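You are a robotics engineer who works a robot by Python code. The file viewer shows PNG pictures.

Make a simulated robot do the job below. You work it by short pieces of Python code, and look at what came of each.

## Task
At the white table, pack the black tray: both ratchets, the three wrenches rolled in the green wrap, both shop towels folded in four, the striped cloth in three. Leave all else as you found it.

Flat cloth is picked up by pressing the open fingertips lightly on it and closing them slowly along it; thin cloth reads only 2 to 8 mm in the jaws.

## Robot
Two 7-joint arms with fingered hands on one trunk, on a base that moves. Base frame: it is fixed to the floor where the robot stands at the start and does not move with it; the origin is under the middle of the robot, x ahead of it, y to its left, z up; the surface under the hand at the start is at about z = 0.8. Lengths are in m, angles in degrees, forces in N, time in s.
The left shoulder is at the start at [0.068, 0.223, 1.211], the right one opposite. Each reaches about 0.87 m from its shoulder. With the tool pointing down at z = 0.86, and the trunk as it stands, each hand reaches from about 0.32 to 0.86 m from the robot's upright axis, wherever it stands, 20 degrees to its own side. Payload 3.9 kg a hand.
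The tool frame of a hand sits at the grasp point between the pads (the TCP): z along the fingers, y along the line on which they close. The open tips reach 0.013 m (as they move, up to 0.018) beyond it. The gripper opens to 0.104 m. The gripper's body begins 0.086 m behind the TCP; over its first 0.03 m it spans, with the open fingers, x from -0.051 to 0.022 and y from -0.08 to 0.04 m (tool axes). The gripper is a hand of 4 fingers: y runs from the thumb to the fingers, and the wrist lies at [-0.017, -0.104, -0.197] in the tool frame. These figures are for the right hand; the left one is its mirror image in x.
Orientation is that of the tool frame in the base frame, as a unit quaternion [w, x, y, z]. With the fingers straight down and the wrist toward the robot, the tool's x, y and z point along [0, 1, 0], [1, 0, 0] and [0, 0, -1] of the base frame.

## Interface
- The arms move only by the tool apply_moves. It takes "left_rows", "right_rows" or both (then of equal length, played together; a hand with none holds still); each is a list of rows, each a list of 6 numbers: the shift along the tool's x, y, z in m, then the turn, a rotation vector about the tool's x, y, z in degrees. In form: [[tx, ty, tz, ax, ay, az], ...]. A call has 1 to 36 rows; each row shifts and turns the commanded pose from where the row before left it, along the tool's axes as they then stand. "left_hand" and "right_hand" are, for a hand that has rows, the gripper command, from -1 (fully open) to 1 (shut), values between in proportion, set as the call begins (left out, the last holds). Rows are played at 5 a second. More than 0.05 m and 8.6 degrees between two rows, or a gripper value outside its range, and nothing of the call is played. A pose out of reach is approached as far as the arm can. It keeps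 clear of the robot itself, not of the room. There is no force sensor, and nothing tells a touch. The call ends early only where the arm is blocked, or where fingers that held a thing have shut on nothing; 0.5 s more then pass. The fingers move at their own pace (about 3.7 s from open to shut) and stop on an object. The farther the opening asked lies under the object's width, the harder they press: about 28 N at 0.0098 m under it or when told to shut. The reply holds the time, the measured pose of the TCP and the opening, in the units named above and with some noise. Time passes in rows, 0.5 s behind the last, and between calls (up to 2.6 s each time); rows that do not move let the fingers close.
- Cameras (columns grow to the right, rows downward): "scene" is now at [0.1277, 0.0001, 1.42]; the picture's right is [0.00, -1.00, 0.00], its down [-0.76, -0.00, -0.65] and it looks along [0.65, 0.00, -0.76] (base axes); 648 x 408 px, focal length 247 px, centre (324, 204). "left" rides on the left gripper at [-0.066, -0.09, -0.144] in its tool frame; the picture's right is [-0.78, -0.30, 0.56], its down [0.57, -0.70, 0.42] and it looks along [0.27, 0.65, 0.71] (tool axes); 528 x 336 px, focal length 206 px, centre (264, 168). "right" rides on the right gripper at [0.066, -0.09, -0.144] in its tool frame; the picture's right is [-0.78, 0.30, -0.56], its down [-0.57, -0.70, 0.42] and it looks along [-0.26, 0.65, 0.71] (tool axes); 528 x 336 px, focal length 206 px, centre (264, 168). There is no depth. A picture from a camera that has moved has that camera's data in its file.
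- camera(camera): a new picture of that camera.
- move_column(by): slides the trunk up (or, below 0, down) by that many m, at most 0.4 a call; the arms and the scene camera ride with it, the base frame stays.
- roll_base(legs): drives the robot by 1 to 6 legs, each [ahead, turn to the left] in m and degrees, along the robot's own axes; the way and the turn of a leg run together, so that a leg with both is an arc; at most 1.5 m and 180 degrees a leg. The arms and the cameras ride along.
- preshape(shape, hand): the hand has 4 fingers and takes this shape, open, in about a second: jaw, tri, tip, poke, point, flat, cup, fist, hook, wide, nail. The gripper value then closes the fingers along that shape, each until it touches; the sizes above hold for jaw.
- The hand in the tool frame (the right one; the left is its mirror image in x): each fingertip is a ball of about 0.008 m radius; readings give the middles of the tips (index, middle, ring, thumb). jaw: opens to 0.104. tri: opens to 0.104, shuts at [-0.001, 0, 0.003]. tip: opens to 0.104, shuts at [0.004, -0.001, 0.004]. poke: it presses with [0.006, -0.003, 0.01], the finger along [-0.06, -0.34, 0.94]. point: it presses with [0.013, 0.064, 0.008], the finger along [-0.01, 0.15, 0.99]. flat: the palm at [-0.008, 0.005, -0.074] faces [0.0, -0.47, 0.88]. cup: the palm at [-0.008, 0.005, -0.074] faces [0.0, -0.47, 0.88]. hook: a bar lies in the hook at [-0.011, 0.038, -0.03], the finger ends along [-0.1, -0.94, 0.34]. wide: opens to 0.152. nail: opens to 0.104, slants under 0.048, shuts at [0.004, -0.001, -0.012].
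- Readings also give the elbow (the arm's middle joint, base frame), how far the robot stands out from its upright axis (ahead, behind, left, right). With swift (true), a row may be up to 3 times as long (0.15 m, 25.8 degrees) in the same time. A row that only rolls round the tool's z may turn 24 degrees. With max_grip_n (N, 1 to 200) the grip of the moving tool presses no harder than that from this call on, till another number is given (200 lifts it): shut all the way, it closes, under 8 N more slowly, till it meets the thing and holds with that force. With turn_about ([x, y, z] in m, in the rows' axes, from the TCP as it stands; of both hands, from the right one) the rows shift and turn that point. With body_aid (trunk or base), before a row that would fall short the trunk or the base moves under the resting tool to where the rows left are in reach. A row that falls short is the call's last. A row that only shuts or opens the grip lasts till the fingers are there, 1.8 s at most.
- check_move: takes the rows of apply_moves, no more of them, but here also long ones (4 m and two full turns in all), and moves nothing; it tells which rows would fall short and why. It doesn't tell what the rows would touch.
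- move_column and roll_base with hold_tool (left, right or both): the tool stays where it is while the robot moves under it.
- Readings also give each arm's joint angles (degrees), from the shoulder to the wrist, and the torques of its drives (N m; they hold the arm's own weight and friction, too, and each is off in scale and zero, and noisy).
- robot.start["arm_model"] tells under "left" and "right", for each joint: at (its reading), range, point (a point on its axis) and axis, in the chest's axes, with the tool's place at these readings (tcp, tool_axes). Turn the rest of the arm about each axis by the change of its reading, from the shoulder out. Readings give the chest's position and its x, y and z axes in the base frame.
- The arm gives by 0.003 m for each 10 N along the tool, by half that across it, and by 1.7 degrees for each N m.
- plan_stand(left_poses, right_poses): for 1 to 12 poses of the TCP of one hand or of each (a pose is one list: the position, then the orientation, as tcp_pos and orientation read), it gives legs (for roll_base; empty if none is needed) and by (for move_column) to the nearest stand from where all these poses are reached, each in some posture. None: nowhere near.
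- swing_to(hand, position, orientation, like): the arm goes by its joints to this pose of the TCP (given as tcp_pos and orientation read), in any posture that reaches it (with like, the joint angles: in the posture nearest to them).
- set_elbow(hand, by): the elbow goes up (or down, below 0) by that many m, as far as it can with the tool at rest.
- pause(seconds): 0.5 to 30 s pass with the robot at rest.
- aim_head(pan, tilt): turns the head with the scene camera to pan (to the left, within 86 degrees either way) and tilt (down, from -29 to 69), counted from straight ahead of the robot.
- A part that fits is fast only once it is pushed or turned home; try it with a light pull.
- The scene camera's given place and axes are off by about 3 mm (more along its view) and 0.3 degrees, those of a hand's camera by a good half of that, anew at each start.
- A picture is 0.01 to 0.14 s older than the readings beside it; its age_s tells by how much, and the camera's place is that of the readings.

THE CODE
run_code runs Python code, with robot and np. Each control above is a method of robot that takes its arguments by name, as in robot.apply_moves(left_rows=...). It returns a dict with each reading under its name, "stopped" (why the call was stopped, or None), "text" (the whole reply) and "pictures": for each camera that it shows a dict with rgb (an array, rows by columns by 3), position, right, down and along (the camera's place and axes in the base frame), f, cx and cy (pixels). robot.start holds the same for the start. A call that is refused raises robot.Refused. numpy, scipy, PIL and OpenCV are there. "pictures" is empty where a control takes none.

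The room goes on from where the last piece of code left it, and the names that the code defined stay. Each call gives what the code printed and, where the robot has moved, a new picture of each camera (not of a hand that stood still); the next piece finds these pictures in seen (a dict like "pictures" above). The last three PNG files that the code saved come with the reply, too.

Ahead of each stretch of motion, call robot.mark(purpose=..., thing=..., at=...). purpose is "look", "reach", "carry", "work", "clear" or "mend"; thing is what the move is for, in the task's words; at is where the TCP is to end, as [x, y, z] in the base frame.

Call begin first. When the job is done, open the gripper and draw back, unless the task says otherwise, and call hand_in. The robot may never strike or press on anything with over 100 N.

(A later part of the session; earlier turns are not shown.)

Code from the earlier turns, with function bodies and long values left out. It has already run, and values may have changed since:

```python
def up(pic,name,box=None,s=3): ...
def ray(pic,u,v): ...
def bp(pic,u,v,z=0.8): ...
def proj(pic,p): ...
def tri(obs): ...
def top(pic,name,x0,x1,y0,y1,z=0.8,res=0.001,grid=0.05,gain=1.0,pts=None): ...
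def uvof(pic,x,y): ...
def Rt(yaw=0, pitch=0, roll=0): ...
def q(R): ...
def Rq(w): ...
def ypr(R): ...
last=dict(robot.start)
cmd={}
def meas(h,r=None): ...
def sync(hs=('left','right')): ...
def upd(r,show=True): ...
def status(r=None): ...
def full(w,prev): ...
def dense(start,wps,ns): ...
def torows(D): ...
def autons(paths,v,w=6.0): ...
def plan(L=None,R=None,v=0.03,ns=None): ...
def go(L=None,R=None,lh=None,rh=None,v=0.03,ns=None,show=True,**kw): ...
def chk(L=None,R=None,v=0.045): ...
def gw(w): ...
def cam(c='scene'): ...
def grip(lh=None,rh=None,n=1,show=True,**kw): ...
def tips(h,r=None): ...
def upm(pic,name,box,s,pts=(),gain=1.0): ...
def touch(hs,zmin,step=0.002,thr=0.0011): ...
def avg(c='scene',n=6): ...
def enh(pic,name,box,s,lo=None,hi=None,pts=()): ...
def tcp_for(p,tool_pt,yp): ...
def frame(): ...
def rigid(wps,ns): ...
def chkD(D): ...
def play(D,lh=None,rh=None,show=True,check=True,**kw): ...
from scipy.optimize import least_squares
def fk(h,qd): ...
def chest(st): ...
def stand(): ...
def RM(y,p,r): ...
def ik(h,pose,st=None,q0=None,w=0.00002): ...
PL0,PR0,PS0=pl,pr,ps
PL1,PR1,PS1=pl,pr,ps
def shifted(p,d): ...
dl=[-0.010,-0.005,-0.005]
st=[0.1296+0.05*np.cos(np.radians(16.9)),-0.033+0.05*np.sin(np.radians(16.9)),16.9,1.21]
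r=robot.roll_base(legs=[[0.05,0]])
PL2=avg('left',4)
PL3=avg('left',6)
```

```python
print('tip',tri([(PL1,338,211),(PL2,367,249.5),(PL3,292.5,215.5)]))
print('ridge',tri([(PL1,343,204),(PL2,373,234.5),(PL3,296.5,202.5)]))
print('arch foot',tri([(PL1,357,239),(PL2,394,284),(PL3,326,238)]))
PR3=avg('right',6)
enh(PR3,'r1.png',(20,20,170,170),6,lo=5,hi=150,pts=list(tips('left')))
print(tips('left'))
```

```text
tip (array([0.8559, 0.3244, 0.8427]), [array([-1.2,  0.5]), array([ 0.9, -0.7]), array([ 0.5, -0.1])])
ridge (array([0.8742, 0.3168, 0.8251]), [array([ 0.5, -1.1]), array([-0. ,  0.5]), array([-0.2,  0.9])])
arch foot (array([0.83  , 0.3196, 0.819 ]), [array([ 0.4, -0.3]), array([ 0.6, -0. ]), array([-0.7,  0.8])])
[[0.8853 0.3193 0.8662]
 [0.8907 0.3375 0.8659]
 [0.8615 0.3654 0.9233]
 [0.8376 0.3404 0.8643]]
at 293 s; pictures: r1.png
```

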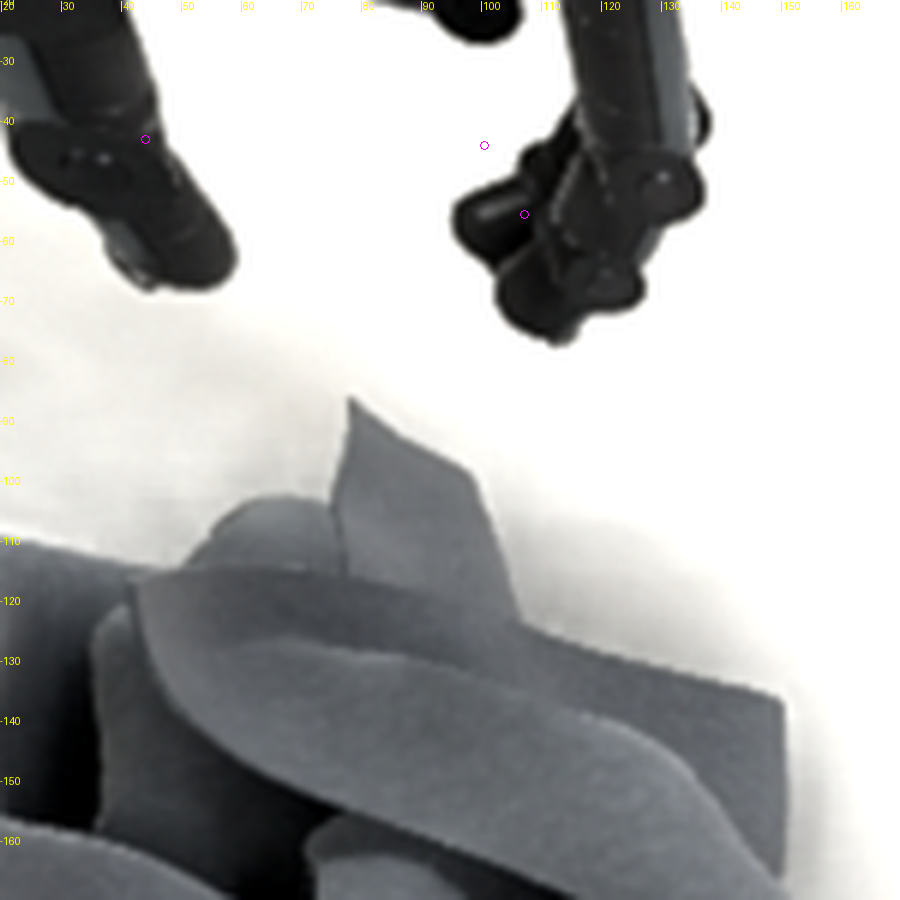

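```python
robot.mark(purpose='reach',thing='grey shop towel',at=[0.868,0.311,0.838])
go(L=[[0.868,0.315,0.852,-15,2,0],[0.868,0.311,0.838,-15,2,0]],ns=[1,2])
pl=cam('left'); enh(pl,'l0.png',(200,130,400,290),5)
grip(lh=1,n=1,max_grip_n=28)
print(tips('left'), last['left_fingertips'])
pl=cam('left'); enh(pl,'l1.png',(200,130,400,290),5)
pr=avg('right',4); enh(pr,'r1.png',(20,20,170,170),6,lo=5,hi=150)
```

```text
left pos [0.8672 0.3108 0.8387] ypr [-15.    2.    0.3] err mm [-0.8 -0.2  0.7] w 0.0347 tri q [52, 21, -36, 52, 49, -50, -7]
right pos [0.8284 0.0735 0.93  ] ypr [15.2  7.8 -0.1] err mm [-0.6 -0.6  0.6] w 0.0325 tri q [29, 16, -30, 98, 0, -78, 41]
t 294.4 base [0.1766, -0.023, 16.8] chest z 1.2103
left pos [0.8675 0.3107 0.8386] ypr [-15.    2.    0.3] err mm [-0.5 -0.3  0.6] w 0.0 tri q [52, 21, -36, 52, 50, -50, -7]
right pos [0.8283 0.0736 0.9301] ypr [15.2  7.8 -0.1] err mm [-0.7 -0.5  0.7] w 0.0325 tri q [29, 16, -30, 98, 0, -78, 41]
t 297.1 base [0.1766, -0.023, 16.8] chest z 1.2103
[[0.8694 0.3032 0.8352]
 [0.8706 0.321  0.8354]
 [0.8669 0.3415 0.8989]
 [0.8675 0.3129 0.8361]] [[-0.0068, 0.0037, 0.0035], [0.0107, 0.0002, 0.0033], [0.03, -0.0064, -0.0604], [0.0021, -0.0007, 0.0025]]
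at 299 s; pictures: scene, left, l0.png, l1.png, r1.png
```

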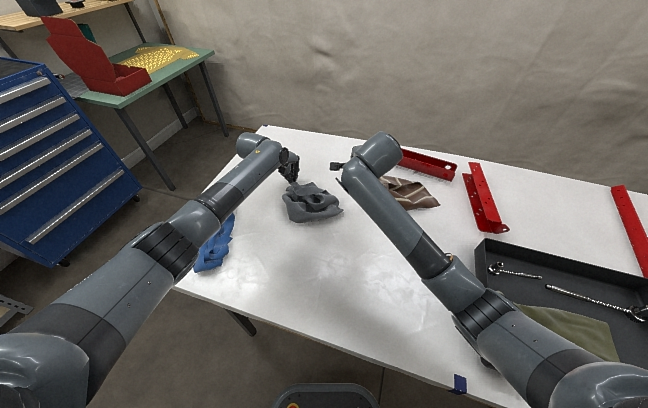

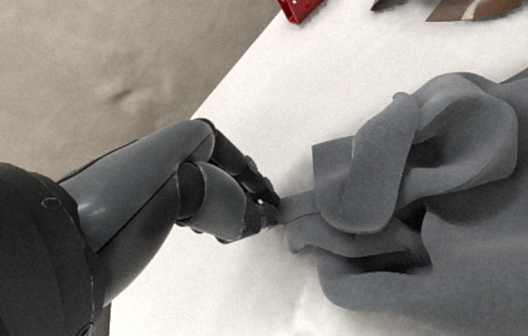

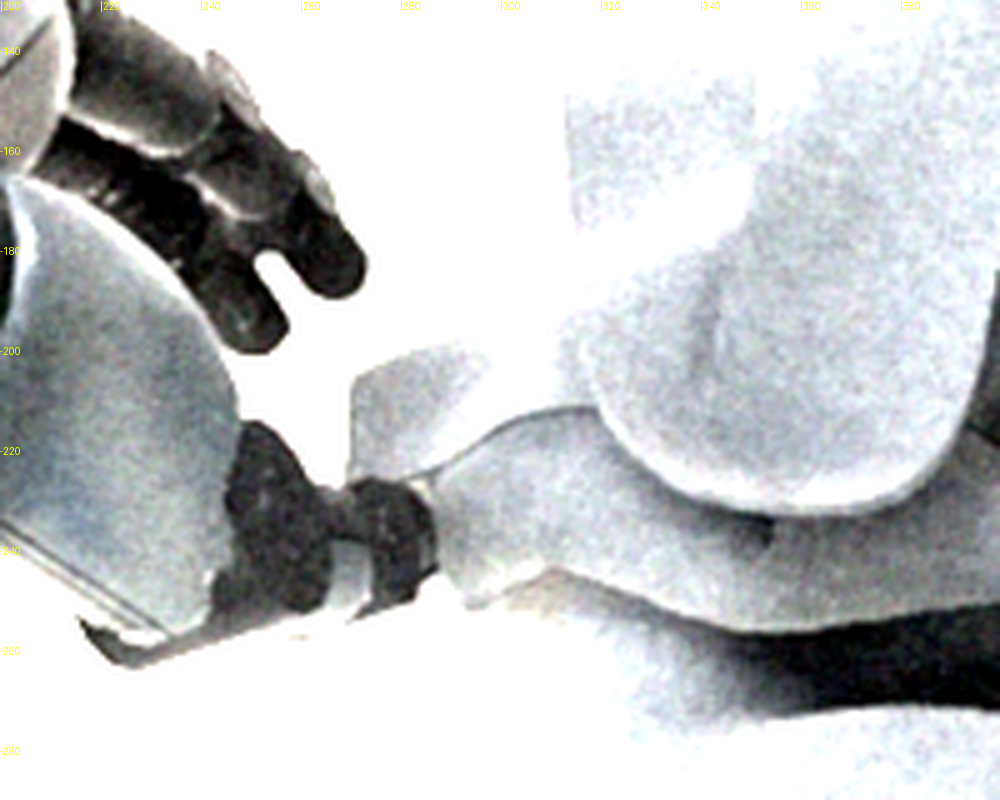

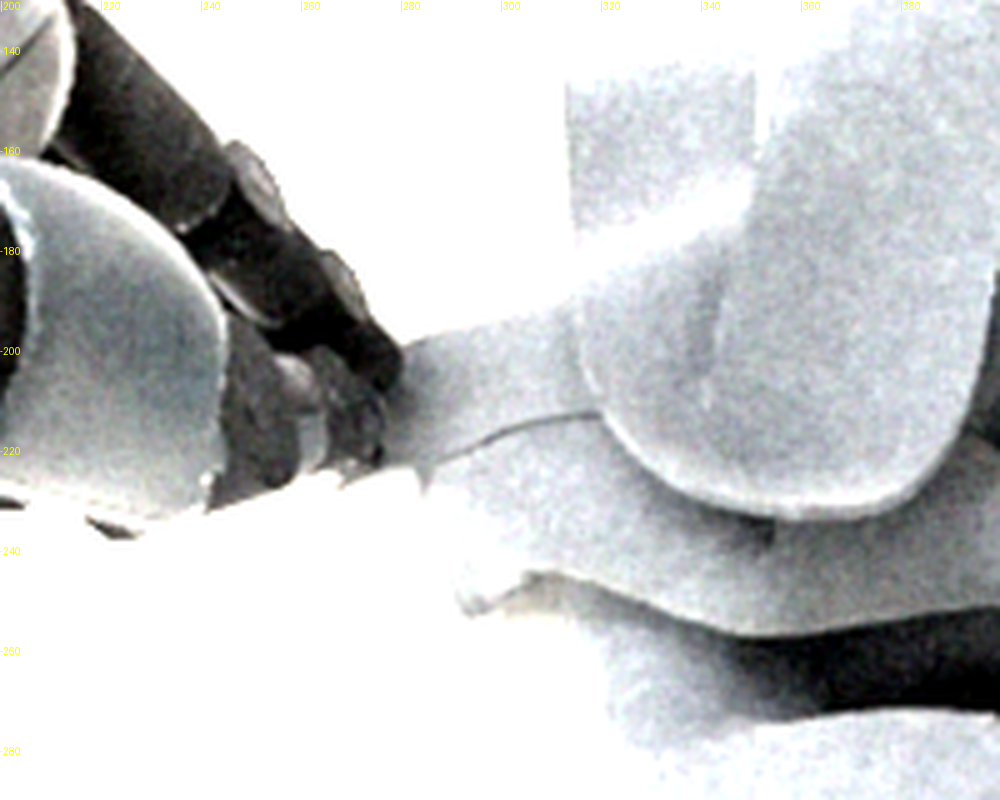

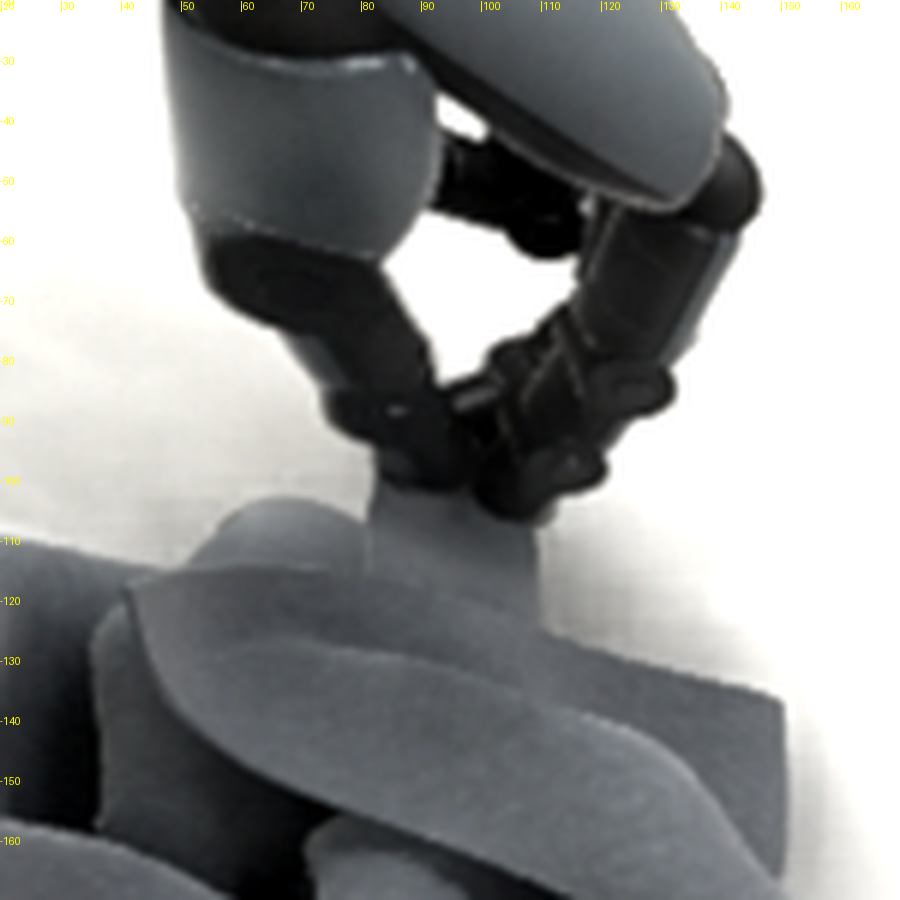

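```python
robot.mark(purpose='mend',thing='grey shop towel',at=[0.866,0.315,0.85])
go(L=[[0.866,0.315,0.85,-15,2,0]],lh=gw(0.04),ns=[3],show=False)
grip(lh=gw(0.04),n=1)
PL4=avg('left',6); PR4=avg('right',6); T4=tips('left')
enh(PL4,'l1.png',(200,130,400,290),5,lo=0,hi=200,pts=list(T4))
enh(PR4,'r1.png',(20,20,170,170),6,lo=5,hi=150,pts=list(T4)); print(T4)
```

```text
left pos [0.8652 0.3147 0.8502] ypr [-15.    2.    0.3] err mm [-0.8 -0.3  0.2] w 0.0395 tri q [52, 22, -36, 55, 49, -52, -6]
right pos [0.8283 0.0736 0.9301] ypr [15.2  7.8 -0.1] err mm [-0.7 -0.5  0.7] w 0.0325 tri q [29, 16, -30, 98, 0, -78, 41]
t 300.6 base [0.1766, -0.023, 16.8] chest z 1.2103
[[0.8907 0.299  0.8472]
 [0.8952 0.3178 0.8469]
 [0.8643 0.3457 0.9045]
 [0.837  0.3227 0.8462]]
at 301 s; pictures: scene, left, l1.png, r1.png
```

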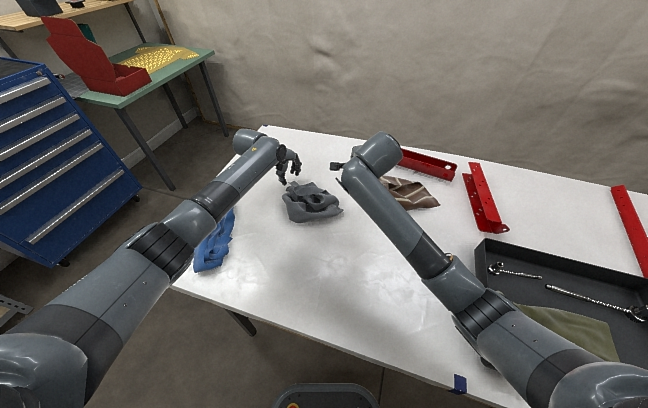

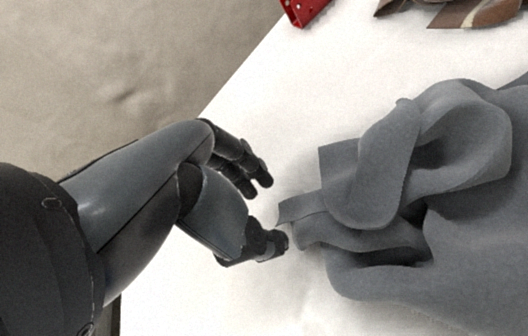

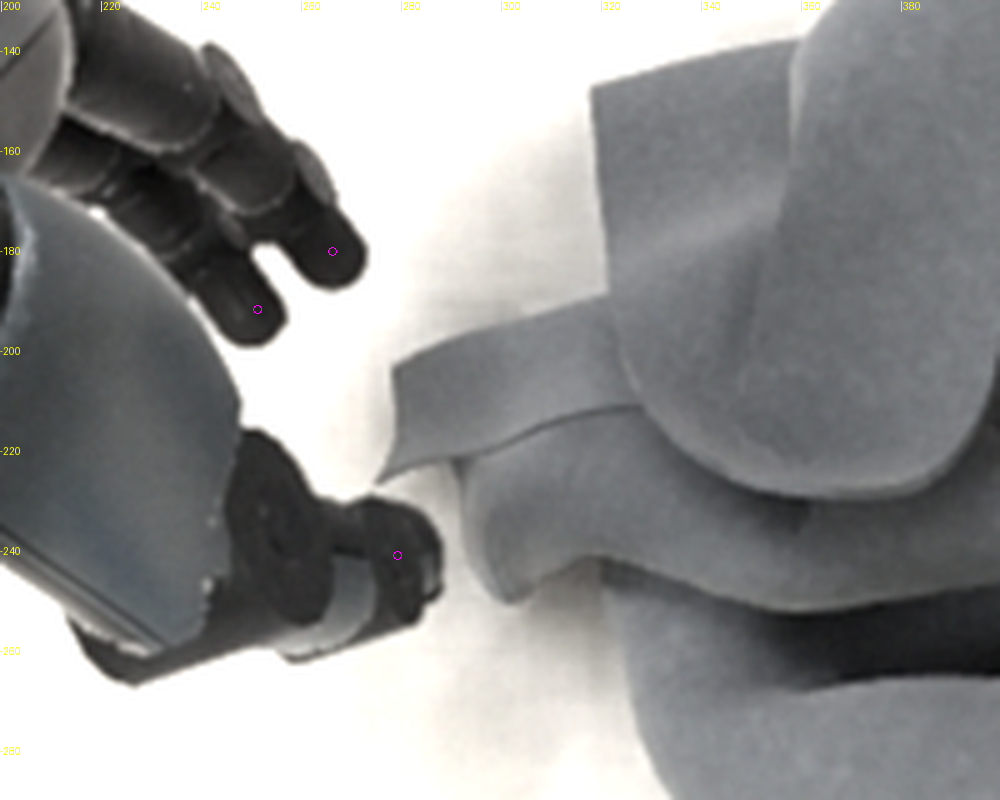

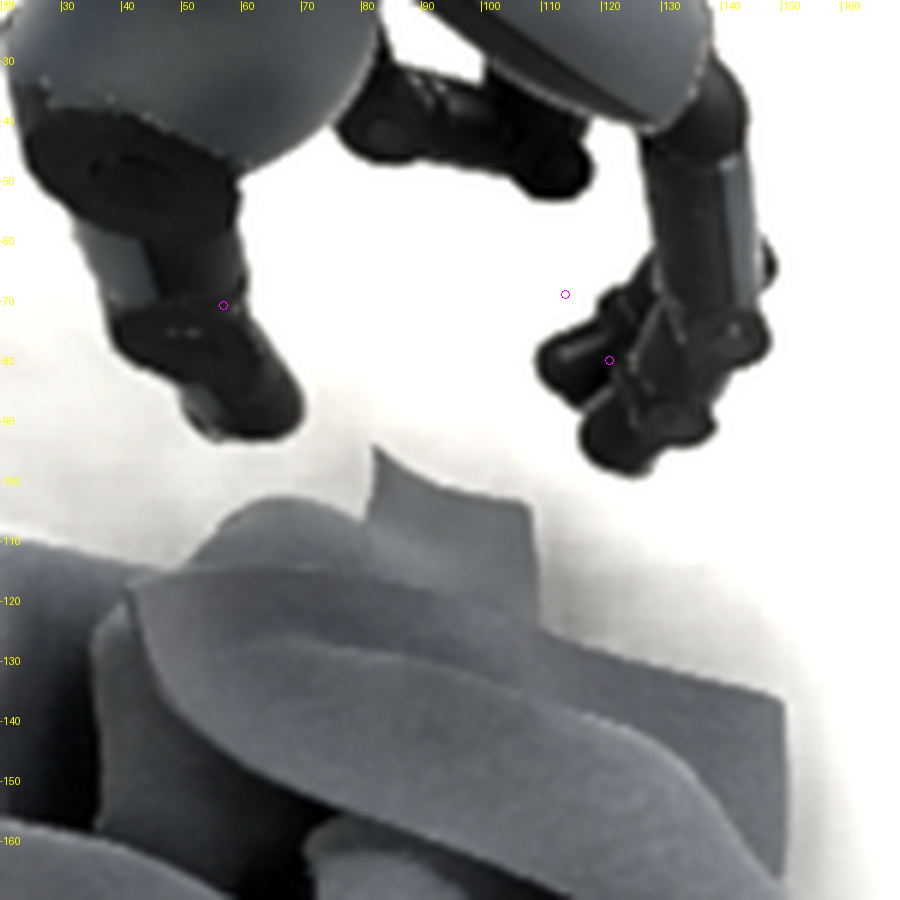

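```python
def fitshift(pic,P,uv,w=20):
    f=lambda d: np.r_[np.concatenate([proj(shifted(pic,d),p)-np.array(x) for p,x in zip(P,uv)]),w*d]
    s=least_squares(f,np.zeros(3)); return s.x,np.round(s.fun,1)
d,res=fitshift(PR4,[T4[3],T4[0],T4[1]],[(63,86.5),(122.5,92.5),(115,80.5)],w=100); print(d,res)
R4=shifted(PR4,d)
print('tip',tri([(PL4,274.5,226.5),(R4,82,93.5)]))
print('ridge',tri([(PL4,278.5,203.5),(R4,107.5,104)]))
print('C1',tri([(PL4,318,147.5),(R4,150,137)]))
print('edge',tri([(PL4,294,221),(R4,81,107)]))
```

```text
[-0.0025  0.0031  0.0182] [-0.7 -0.7  0.3 -0.3  0.7  1.  -0.2  0.3  1.8]
tip (array([0.8603, 0.3246, 0.8276]), [array([0.9, 0.8]), array([ 0.8, -0.5])])
ridge (array([0.8833, 0.3101, 0.8167]), [array([0.8, 0.7]), array([ 0.6, -0.5])])
C1 (array([0.8928, 0.24  , 0.8199]), [array([1.2, 0.9]), array([ 0.8, -0.7])])
edge (array([0.8487, 0.3071, 0.8264]), [array([2.2, 2.1]), array([ 2. , -1.2])])
at 301 s; pictures: none, as the robot has not moved
```

```python
robot.mark(purpose='mend',thing='grey shop towel',at=[0.874,0.302,0.82])
go(L=[[0.874,0.302,0.845,-15,1,0],[0.874,0.302,0.828,-15,1,0]],lh=gw(0.032),ns=[1,2])
touch(['left'],0.812)
status(); print(tips('left'))
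pl=avg('left',2); enh(pl,'l0.png',(200,130,400,290),5,lo=0,hi=200)
pr=avg('right',4); enh(pr,'r1.png',(20,20,170,170),6,lo=5,hi=150)
```

```text
left pos [0.8732 0.301  0.8282] ypr [-15.    1.    0.1] err mm [-0.8 -1.   0.2] w 0.0294 tri q [54, 18, -37, 46, 50, -49, -8]
right pos [0.8285 0.0734 0.93  ] ypr [15.2  7.8 -0.1] err mm [-0.5 -0.7  0.6] w 0.0325 tri q [29, 16, -30, 98, 0, -78, 41]
t 301.7 base [0.1766, -0.023, 16.8] chest z 1.2103
left cmd z 0.8260 err 0.3 mm
left cmd z 0.8240 err 0.2 mm
left cmd z 0.8220 err 1.1 mm
left pos [0.8736 0.3011 0.8231] ypr [-15.    0.9   0.2] err mm [-0.4 -0.9  1.1] w 0.0302 tri q [55, 17, -37, 45, 50, -48, -9]
right pos [0.8283 0.0736 0.9302] ypr [15.2  7.8 -0.1] err mm [-0.7 -0.5  0.8] w 0.0325 tri q [29, 16, -30, 98, 0, -78, 41]
t 303.8 base [0.1766, -0.023, 16.8] chest z 1.2103
[[0.8936 0.2865 0.8194]
 [0.8992 0.305  0.8194]
 [0.8738 0.3324 0.8766]
 [0.8499 0.3074 0.8192]]
at 304 s; pictures: scene, left, l0.png, r1.png
```

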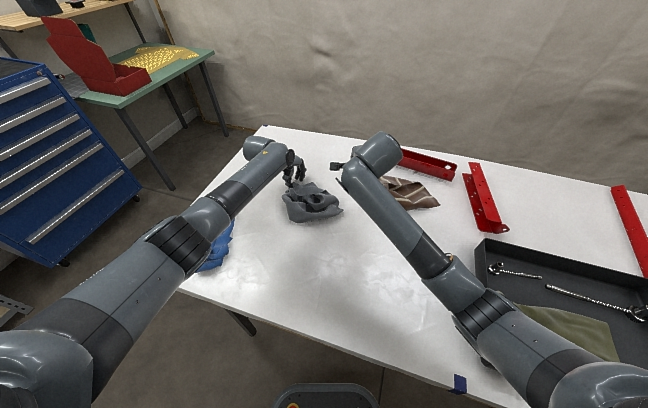

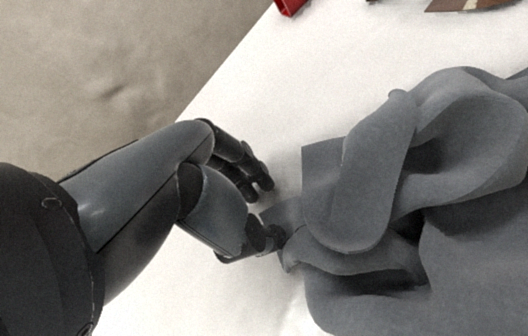

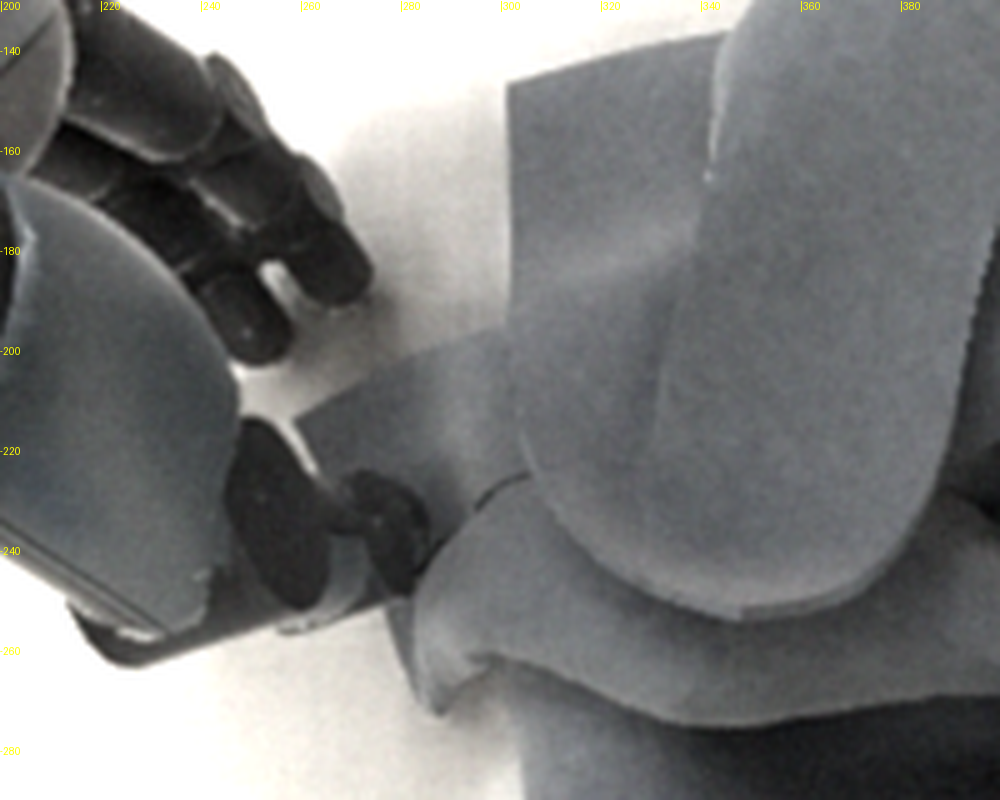

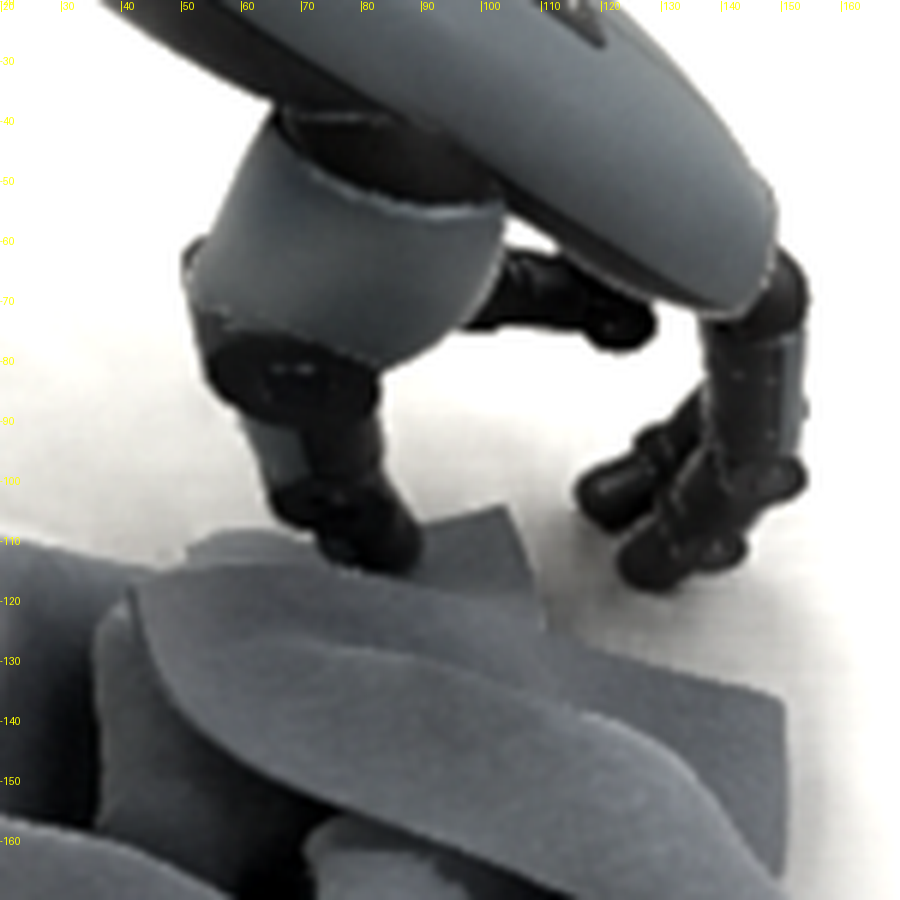

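```python
def ydir(yaw): return np.array([np.cos(np.radians(yaw)),np.sin(np.radians(yaw)),0])
p=cmd['left'].copy(); e=p.copy(); e[:3]-=0.014*ydir(-15); e[2]=0.8195
robot.mark(purpose='reach',thing='grey shop towel',at=list(e[:3]))
go(L=[list(e),list(e)],lh=1,ns=[6,3],max_grip_n=28)
print(last['left_fingertips'])
pl=avg('left',2); enh(pl,'l0.png',(200,130,400,290),5,lo=0,hi=200)
e2=e.copy(); e2[2]=0.85; e2[1]+=0.005; e2[0]-=0.005
robot.mark(purpose='work',thing='grey shop towel',at=list(e2[:3]))
go(L=[list(e2)],ns=[3])
print(last['left_fingertips'])
pl=avg('left',2); enh(pl,'l1.png',(200,130,400,290),5,lo=0,hi=200)
pr=avg('right',4); enh(pr,'r1.png',(20,20,170,170),6,lo=5,hi=150)
```

```text
left pos [0.8602 0.304  0.823 ] ypr [-15.    1.1   0.1] err mm [-0.3 -1.6  3.5] w 0.0 tri q [51, 20, -37, 52, 48, -49, -6]
right pos [0.8278 0.0733 0.9305] ypr [15.2  7.9  0. ] err mm [-1.2 -0.8  1.1] w 0.0325 tri q [29, 16, -30, 98, 0, -78, 41]
t 306.1 base [0.1766, -0.023, 16.7] chest z 1.2104
[[-0.0072, 0.0051, 0.0051], [0.0106, 0.0023, 0.0046], [0.0299, -0.0068, -0.06], [0.001, -0.0085, 0.0032]]
left pos [0.8548 0.3102 0.8508] ypr [-15.    0.9   0.2] err mm [-0.7 -0.4  0.8] w 0.0 tri q [50, 23, -35, 59, 48, -54, -4]
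right pos [0.8285 0.0738 0.93  ] ypr [15.2  7.8 -0.1] err mm [-0.5 -0.3  0.6] w 0.0325 tri q [29, 16, -30, 98, 0, -78, 41]
t 309.4 base [0.1766, -0.023, 16.8] chest z 1.2104
[[-0.0072, 0.0051, 0.0051], [0.0111, 0.0024, 0.0033], [0.0309, -0.0047, -0.0639], [0.001, -0.0085, 0.0032]]
at 314 s; pictures: scene, left, l0.png, l1.png, r1.png
```

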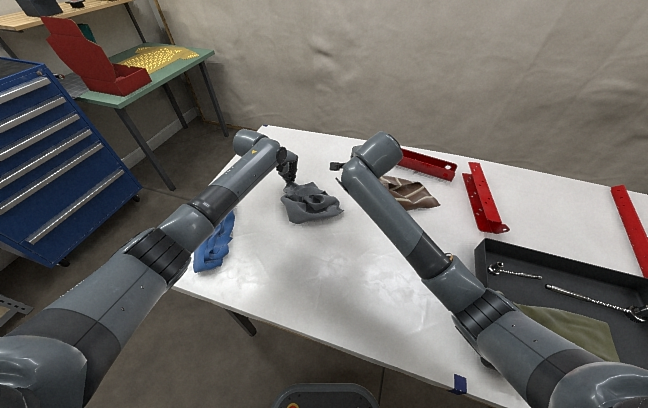

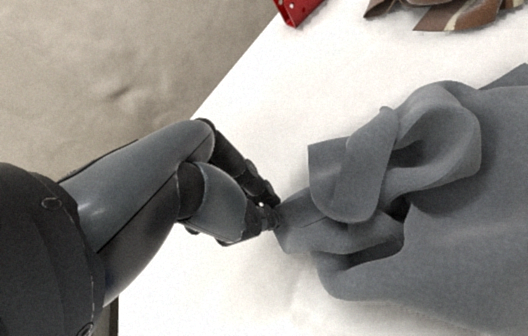

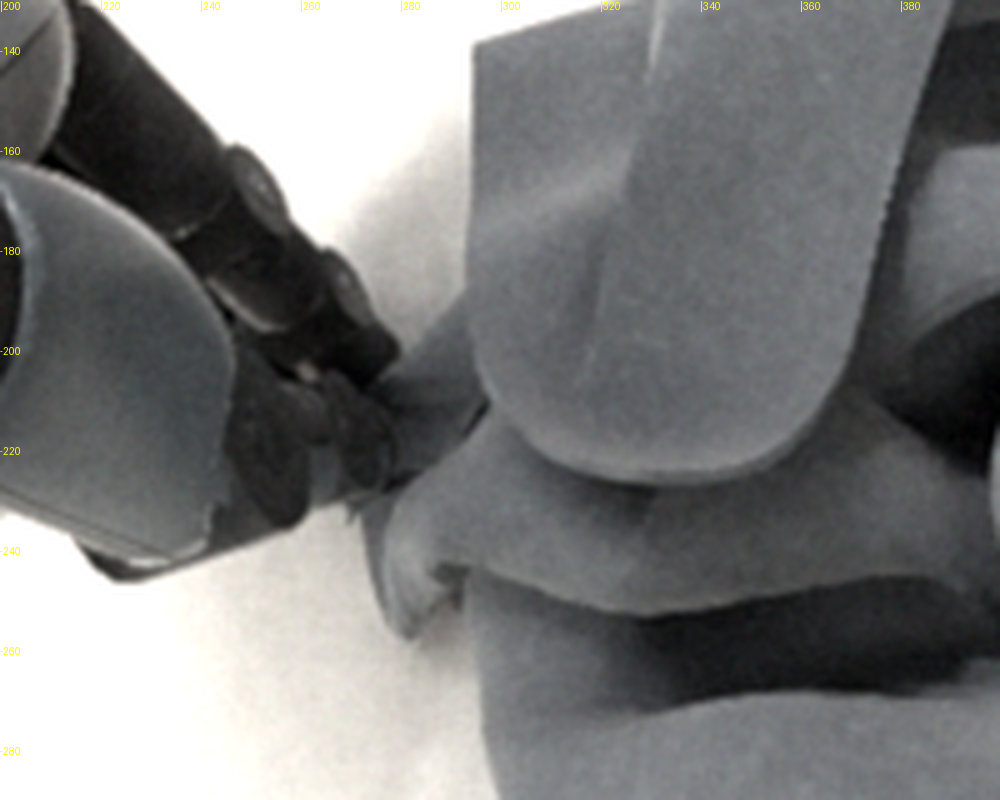

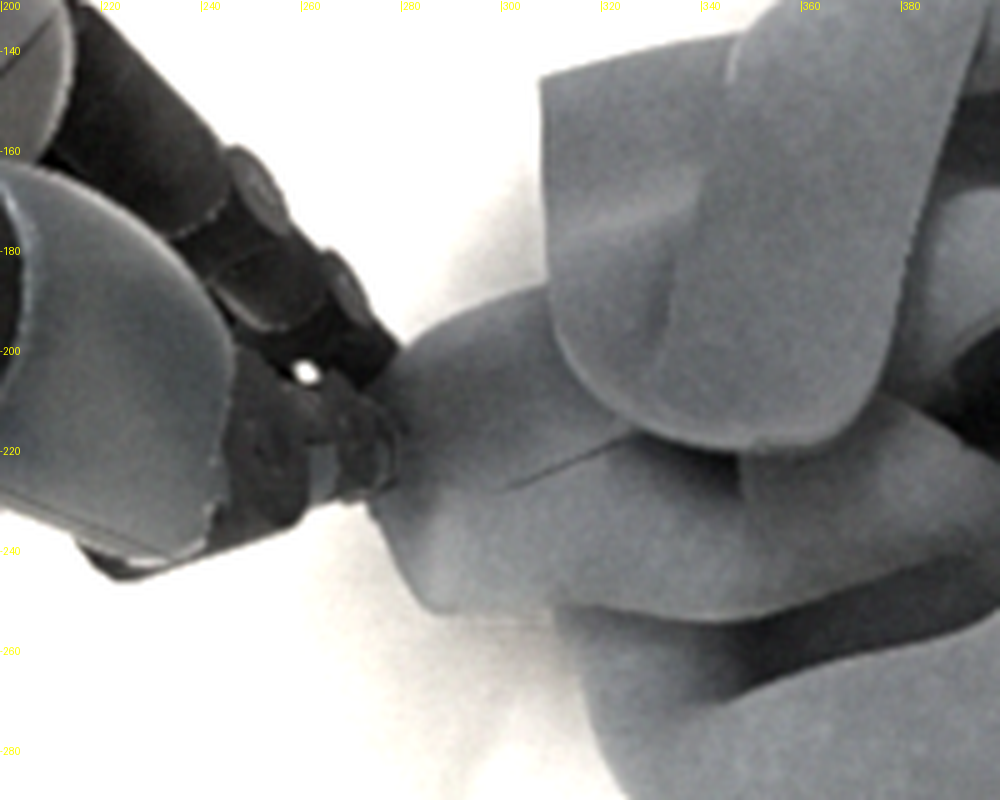

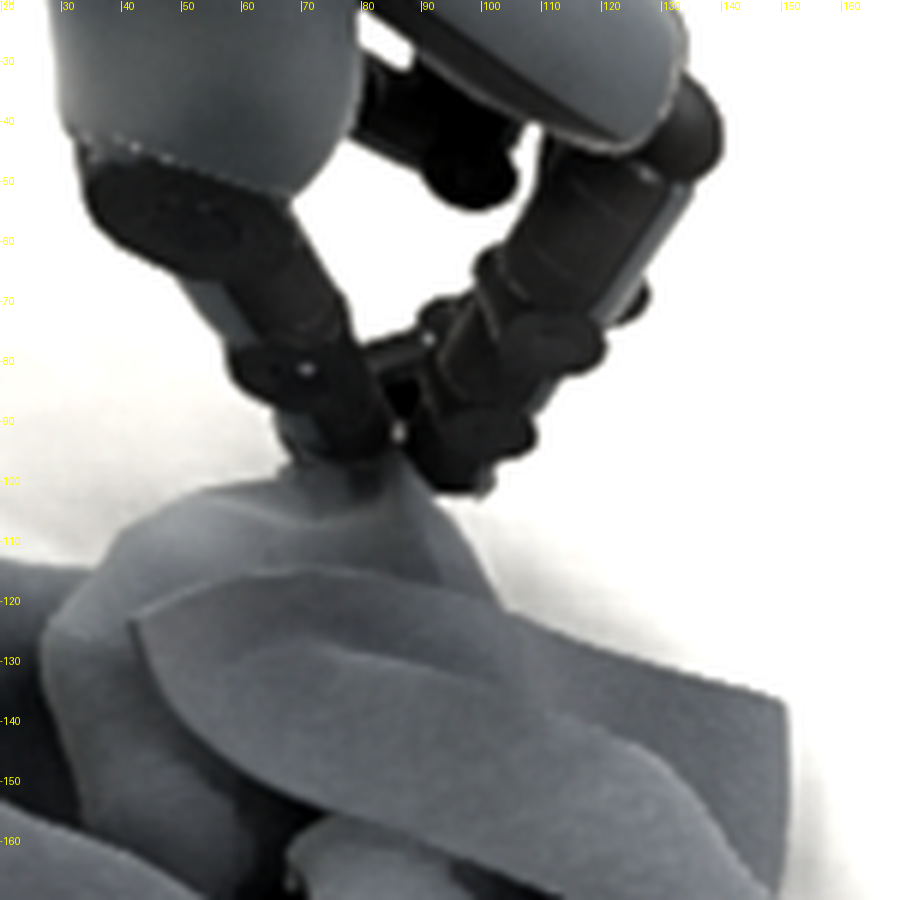

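```python
robot.mark(purpose='work',thing='grey shop towel',at=[0.74,0.24,1.24])
go(L=[[0.84,0.29,0.97,-12,12,0],[0.79,0.26,1.12,-8,32,0],[0.75,0.24,1.24,-5,45,0]],R=[[0.79,0.03,0.95,22,14,0],[0.74,-0.01,0.97,30,22,0],[0.70,-0.02,0.99,35,30,0]],ns=[5,6,6])
print(last['left_fingertips'])
robot.pause(seconds=0.6)
ps=avg('scene',4); enh(ps,'s1.png',(220,40,400,260),5,lo=0,hi=220)
pr=avg('right',4); enh(pr,'r1.png',(0,0,300,336),3,lo=5,hi=170)
```

```text
left pos [0.7476 0.2386 1.24  ] ypr [-5.  45.   0.1] err mm [-2.4 -1.4  0. ] w 0.0 tri q [38, 31, -18, 126, 17, -67, 31]
right pos [ 0.6987 -0.0207  0.9904] ypr [35.1 29.9 -0.2] err mm [-1.3 -0.7  0.4] w 0.0325 tri q [-10, 32, -21, 142, 4, -54, 24]
t 319.2 base [0.1766, -0.023, 16.8] chest z 1.2096
[[-0.0074, 0.0037, 0.0044], [0.0103, -0.0001, 0.0019], [0.0309, -0.0047, -0.0639], [0.0012, -0.0104, 0.0028]]
at 322 s; pictures: scene, right, left, s1.png, r1.png
```

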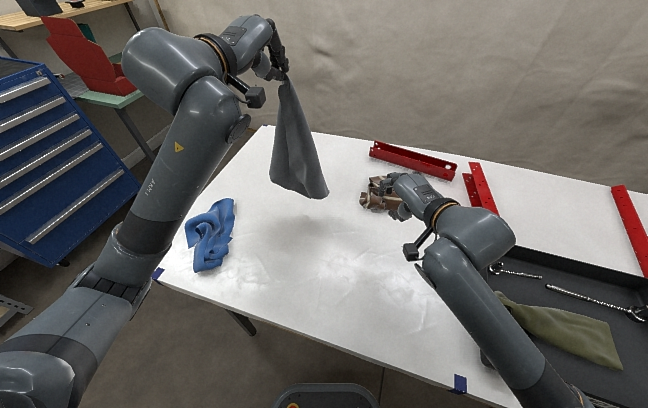

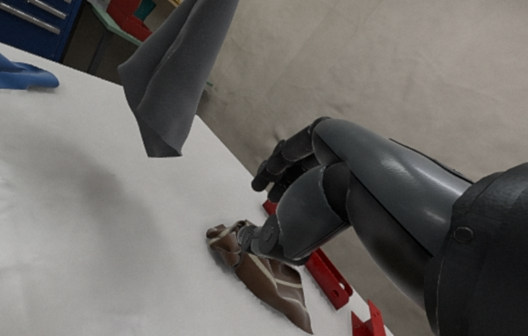

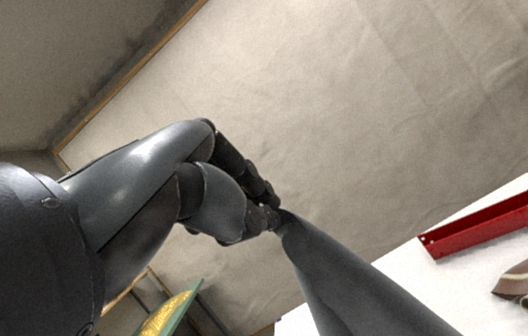

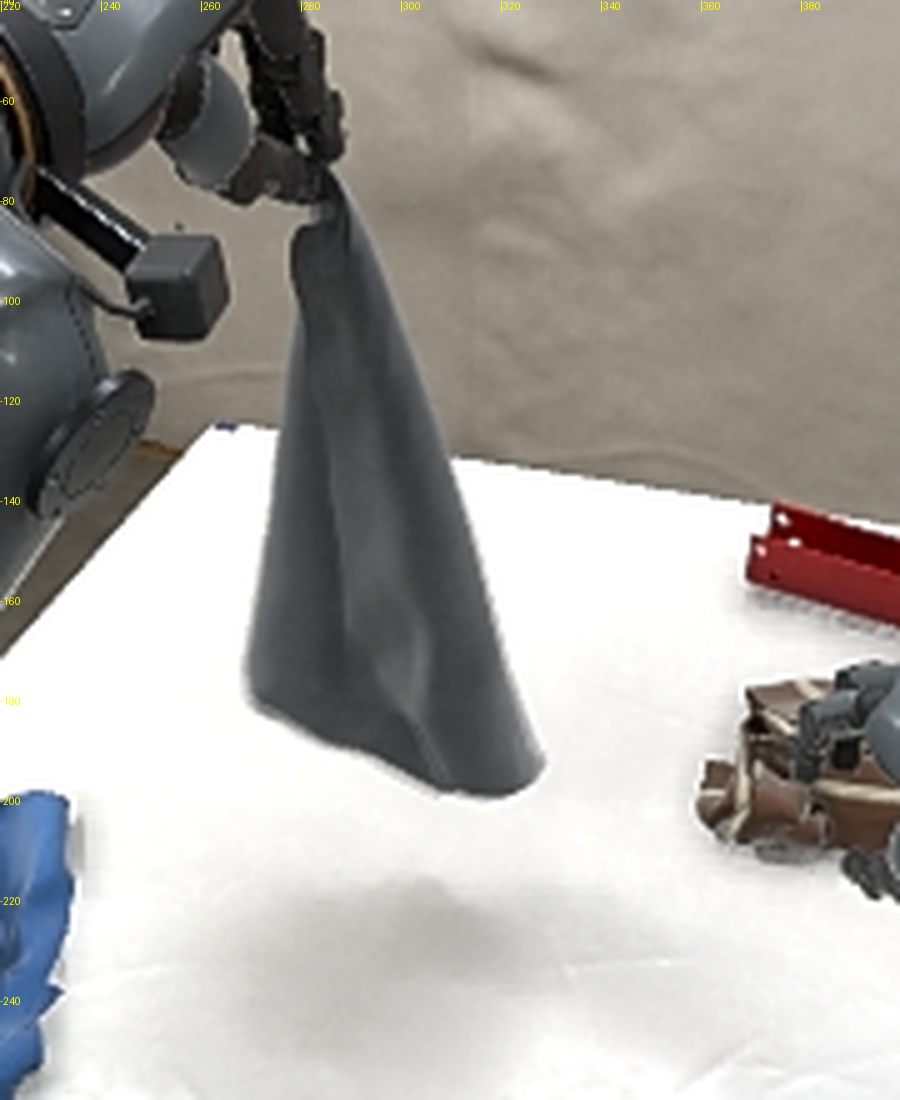

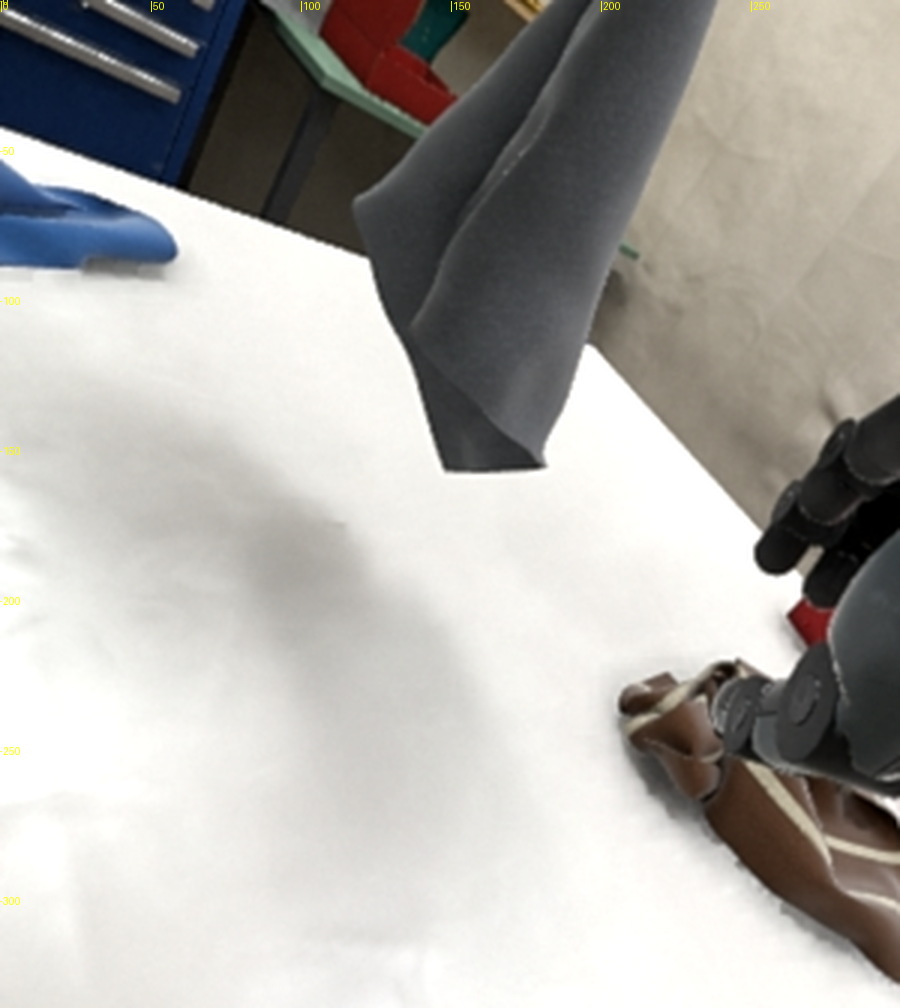

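```python
ps=avg('scene',10); pr=avg('right',10); PS5,PR5=ps,pr
enh(ps,'s1.png',(260,110,340,205),11,lo=30,hi=110)
enh(pr,'r1.png',(105,0,245,165),6,lo=20,hi=85)
```

```text
at 322 s; pictures: s1.png, r1.png
```

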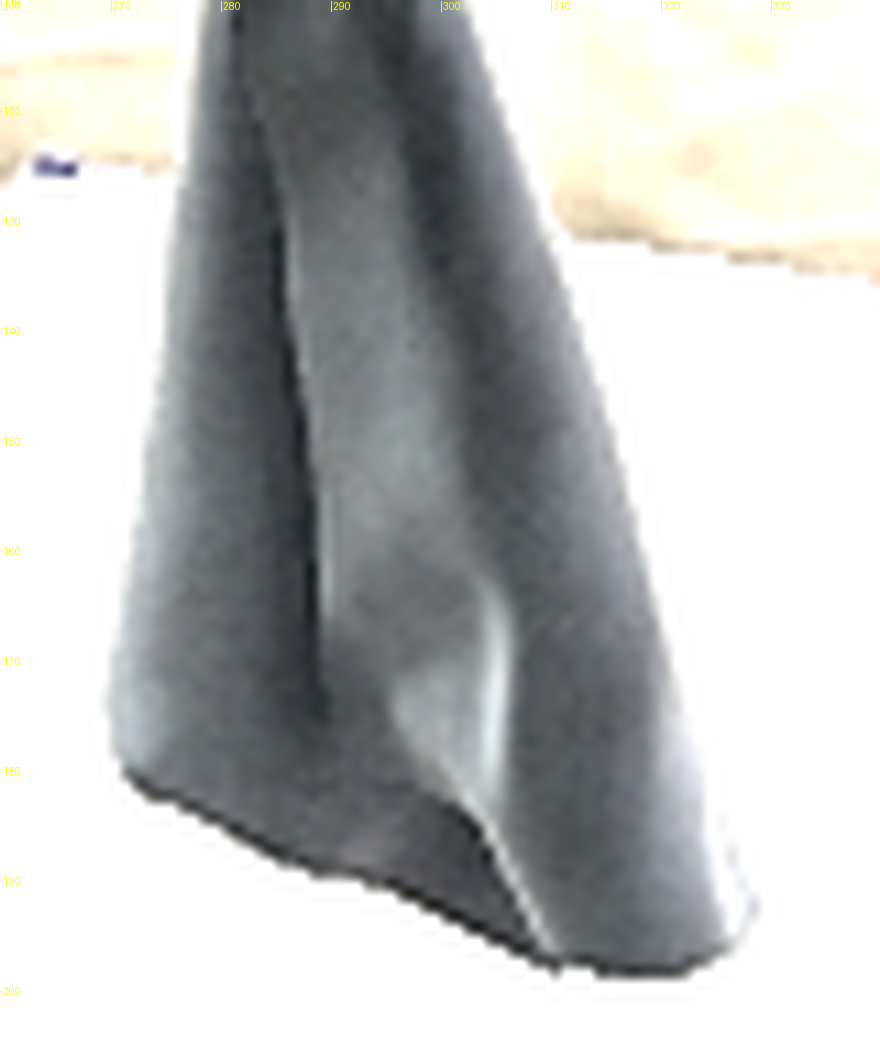

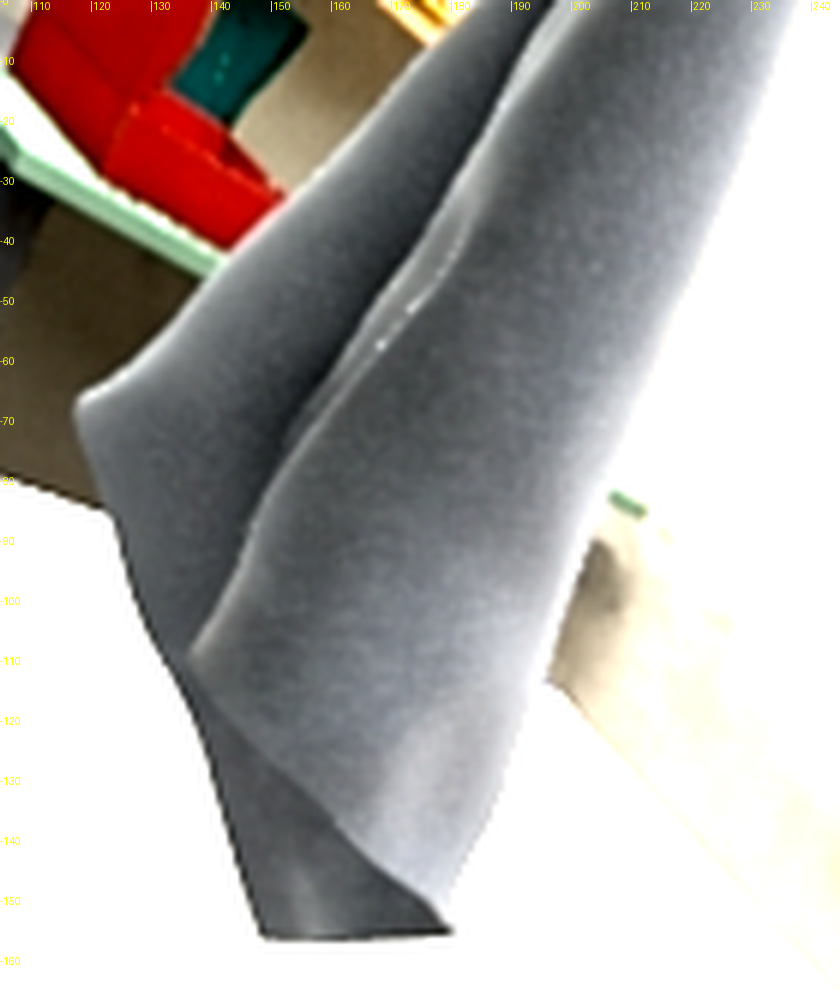

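```python
apex=np.array(last['left_tcp_pos'])+dl
for nm,a,b in [('ridge',(304,184),(137,110)),('leftfold',(270.5,179),(118,67)),('bottomA',(310,198),(148,156)),('bottomB',(290,189),(148,156)),('rightfold',(328,193),(180,155)),('rf2',(320,198),(180,155)),('S1',(289.5,167),(153,73)),('S1b',(289.5,167),(147,88))]:
    P,res=tri([(PS5,*a),(PR5,*b)]); print(nm,P,np.round(res,1).tolist(),'dist',np.linalg.norm(P-apex).round(3))
def epi(p1,u,v,p2,ds=np.arange(0.45,0.8,0.02)):
    o=np.array(p1['position']); d=ray(p1,u,v); d=d[1] if isinstance(d,tuple) else d; d=np.array(d)/np.linalg.norm(d)
    return [o+s*d for s in ds]
pts=epi(PS5,289.5,167,PR5)
for p in pts: print(p,proj(PR5,p).round(0),np.linalg.norm(p-apex).round(3))
```

```text
ridge [0.7352 0.2096 0.9355] [[-1.6, 3.6], [8.4, -1.4]] dist 0.3
leftfold [0.732  0.3018 0.945 ] [[-0.1, 0.2], [0.4, -0.0]] dist 0.298
bottomA [0.7792 0.206  0.8488] [[0.1, -0.3], [-0.7, 0.1]] dist 0.389
bottomB [0.8922 0.3291 0.743 ] [[0.3, -0.6], [-1.2, 0.2]] dist 0.524
rightfold [0.7655 0.1424 0.9085] [[0.9, -1.2], [-2.9, 0.3]] dist 0.34
rf2 [0.7675 0.1581 0.8944] [[3.8, -4.4], [-11.7, 0.2]] dist 0.35
S1 [0.7545 0.2531 0.977 ] [[-0.9, 1.6], [3.5, -0.1]] dist 0.259
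S1b [0.7737 0.2671 0.9492] [[-1.9, 3.7], [7.8, -0.8]] dist 0.29
[0.6038 0.1728 1.1272] [ 111. -202.] 0.182
[0.6174 0.1798 1.1143] [ 121. -142.] 0.179
[0.6309 0.1867 1.1013] [129. -97.] 0.177
[0.6445 0.1936 1.0884] [136. -62.] 0.178
[0.6581 0.2005 1.0754] [141. -34.] 0.181
[0.6717 0.2075 1.0625] [145. -11.] 0.187
[0.6852 0.2144 1.0495] [148.   8.] 0.194
[0.6988 0.2213 1.0366] [151.  24.] 0.203
[0.7124 0.2282 1.0236] [154.  38.] 0.213
[0.7259 0.2352 1.0106] [156.  50.] 0.225
[0.7395 0.2421 0.9977] [158.  60.] 0.237
[0.7531 0.249  0.9847] [159.  70.] 0.251
[0.7667 0.2559 0.9718] [161.  78.] 0.266
[0.7802 0.2629 0.9588] [162.  85.] 0.281
[0.7938 0.2698 0.9459] [163.  92.] 0.297
[0.8074 0.2767 0.9329] [165.  98.] 0.313
[0.821  0.2836 0.92  ] [166. 103.] 0.33
[0.8345 0.2906 0.907 ] [166. 108.] 0.347
at 322 s; pictures: none, as the robot has not moved
```

```python
robot.mark(purpose='work',thing='grey shop towel',at=[0.70,0.20,1.25])
r=robot.roll_base(legs=[[-0.07,0]]); upd(r,False); sync()
go(L=[[0.71,0.20,1.25,-70,40,0]],ns=[10])
robot.pause(seconds=0.6)
ps=avg('scene',8); pr=avg('right',8); PS5,PR5=ps,pr
enh(ps,'s1.png',(250,50,370,220),6,lo=20,hi=130)
enh(pr,'r1.png',(100,0,300,200),5,lo=15,hi=110)
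```

```text
left pos [0.7082 0.1994 1.2513] ypr [-70.1  40.2   0.3] err mm [-1.8 -0.6  1.3] w 0.0 tri q [64, 32, -5, 75, 106, -84, -42]
right pos [ 0.6301 -0.0414  0.9904] ypr [35.1 29.9 -0.2] err mm [-1.2 -0.3  0.7] w 0.0325 tri q [-9, 32, -21, 141, 4, -54, 24]
t 327.7 base [0.1073, -0.0422, 16.5] chest z 1.2095
at 329 s; pictures: scene, right, left, s1.png, r1.png
```

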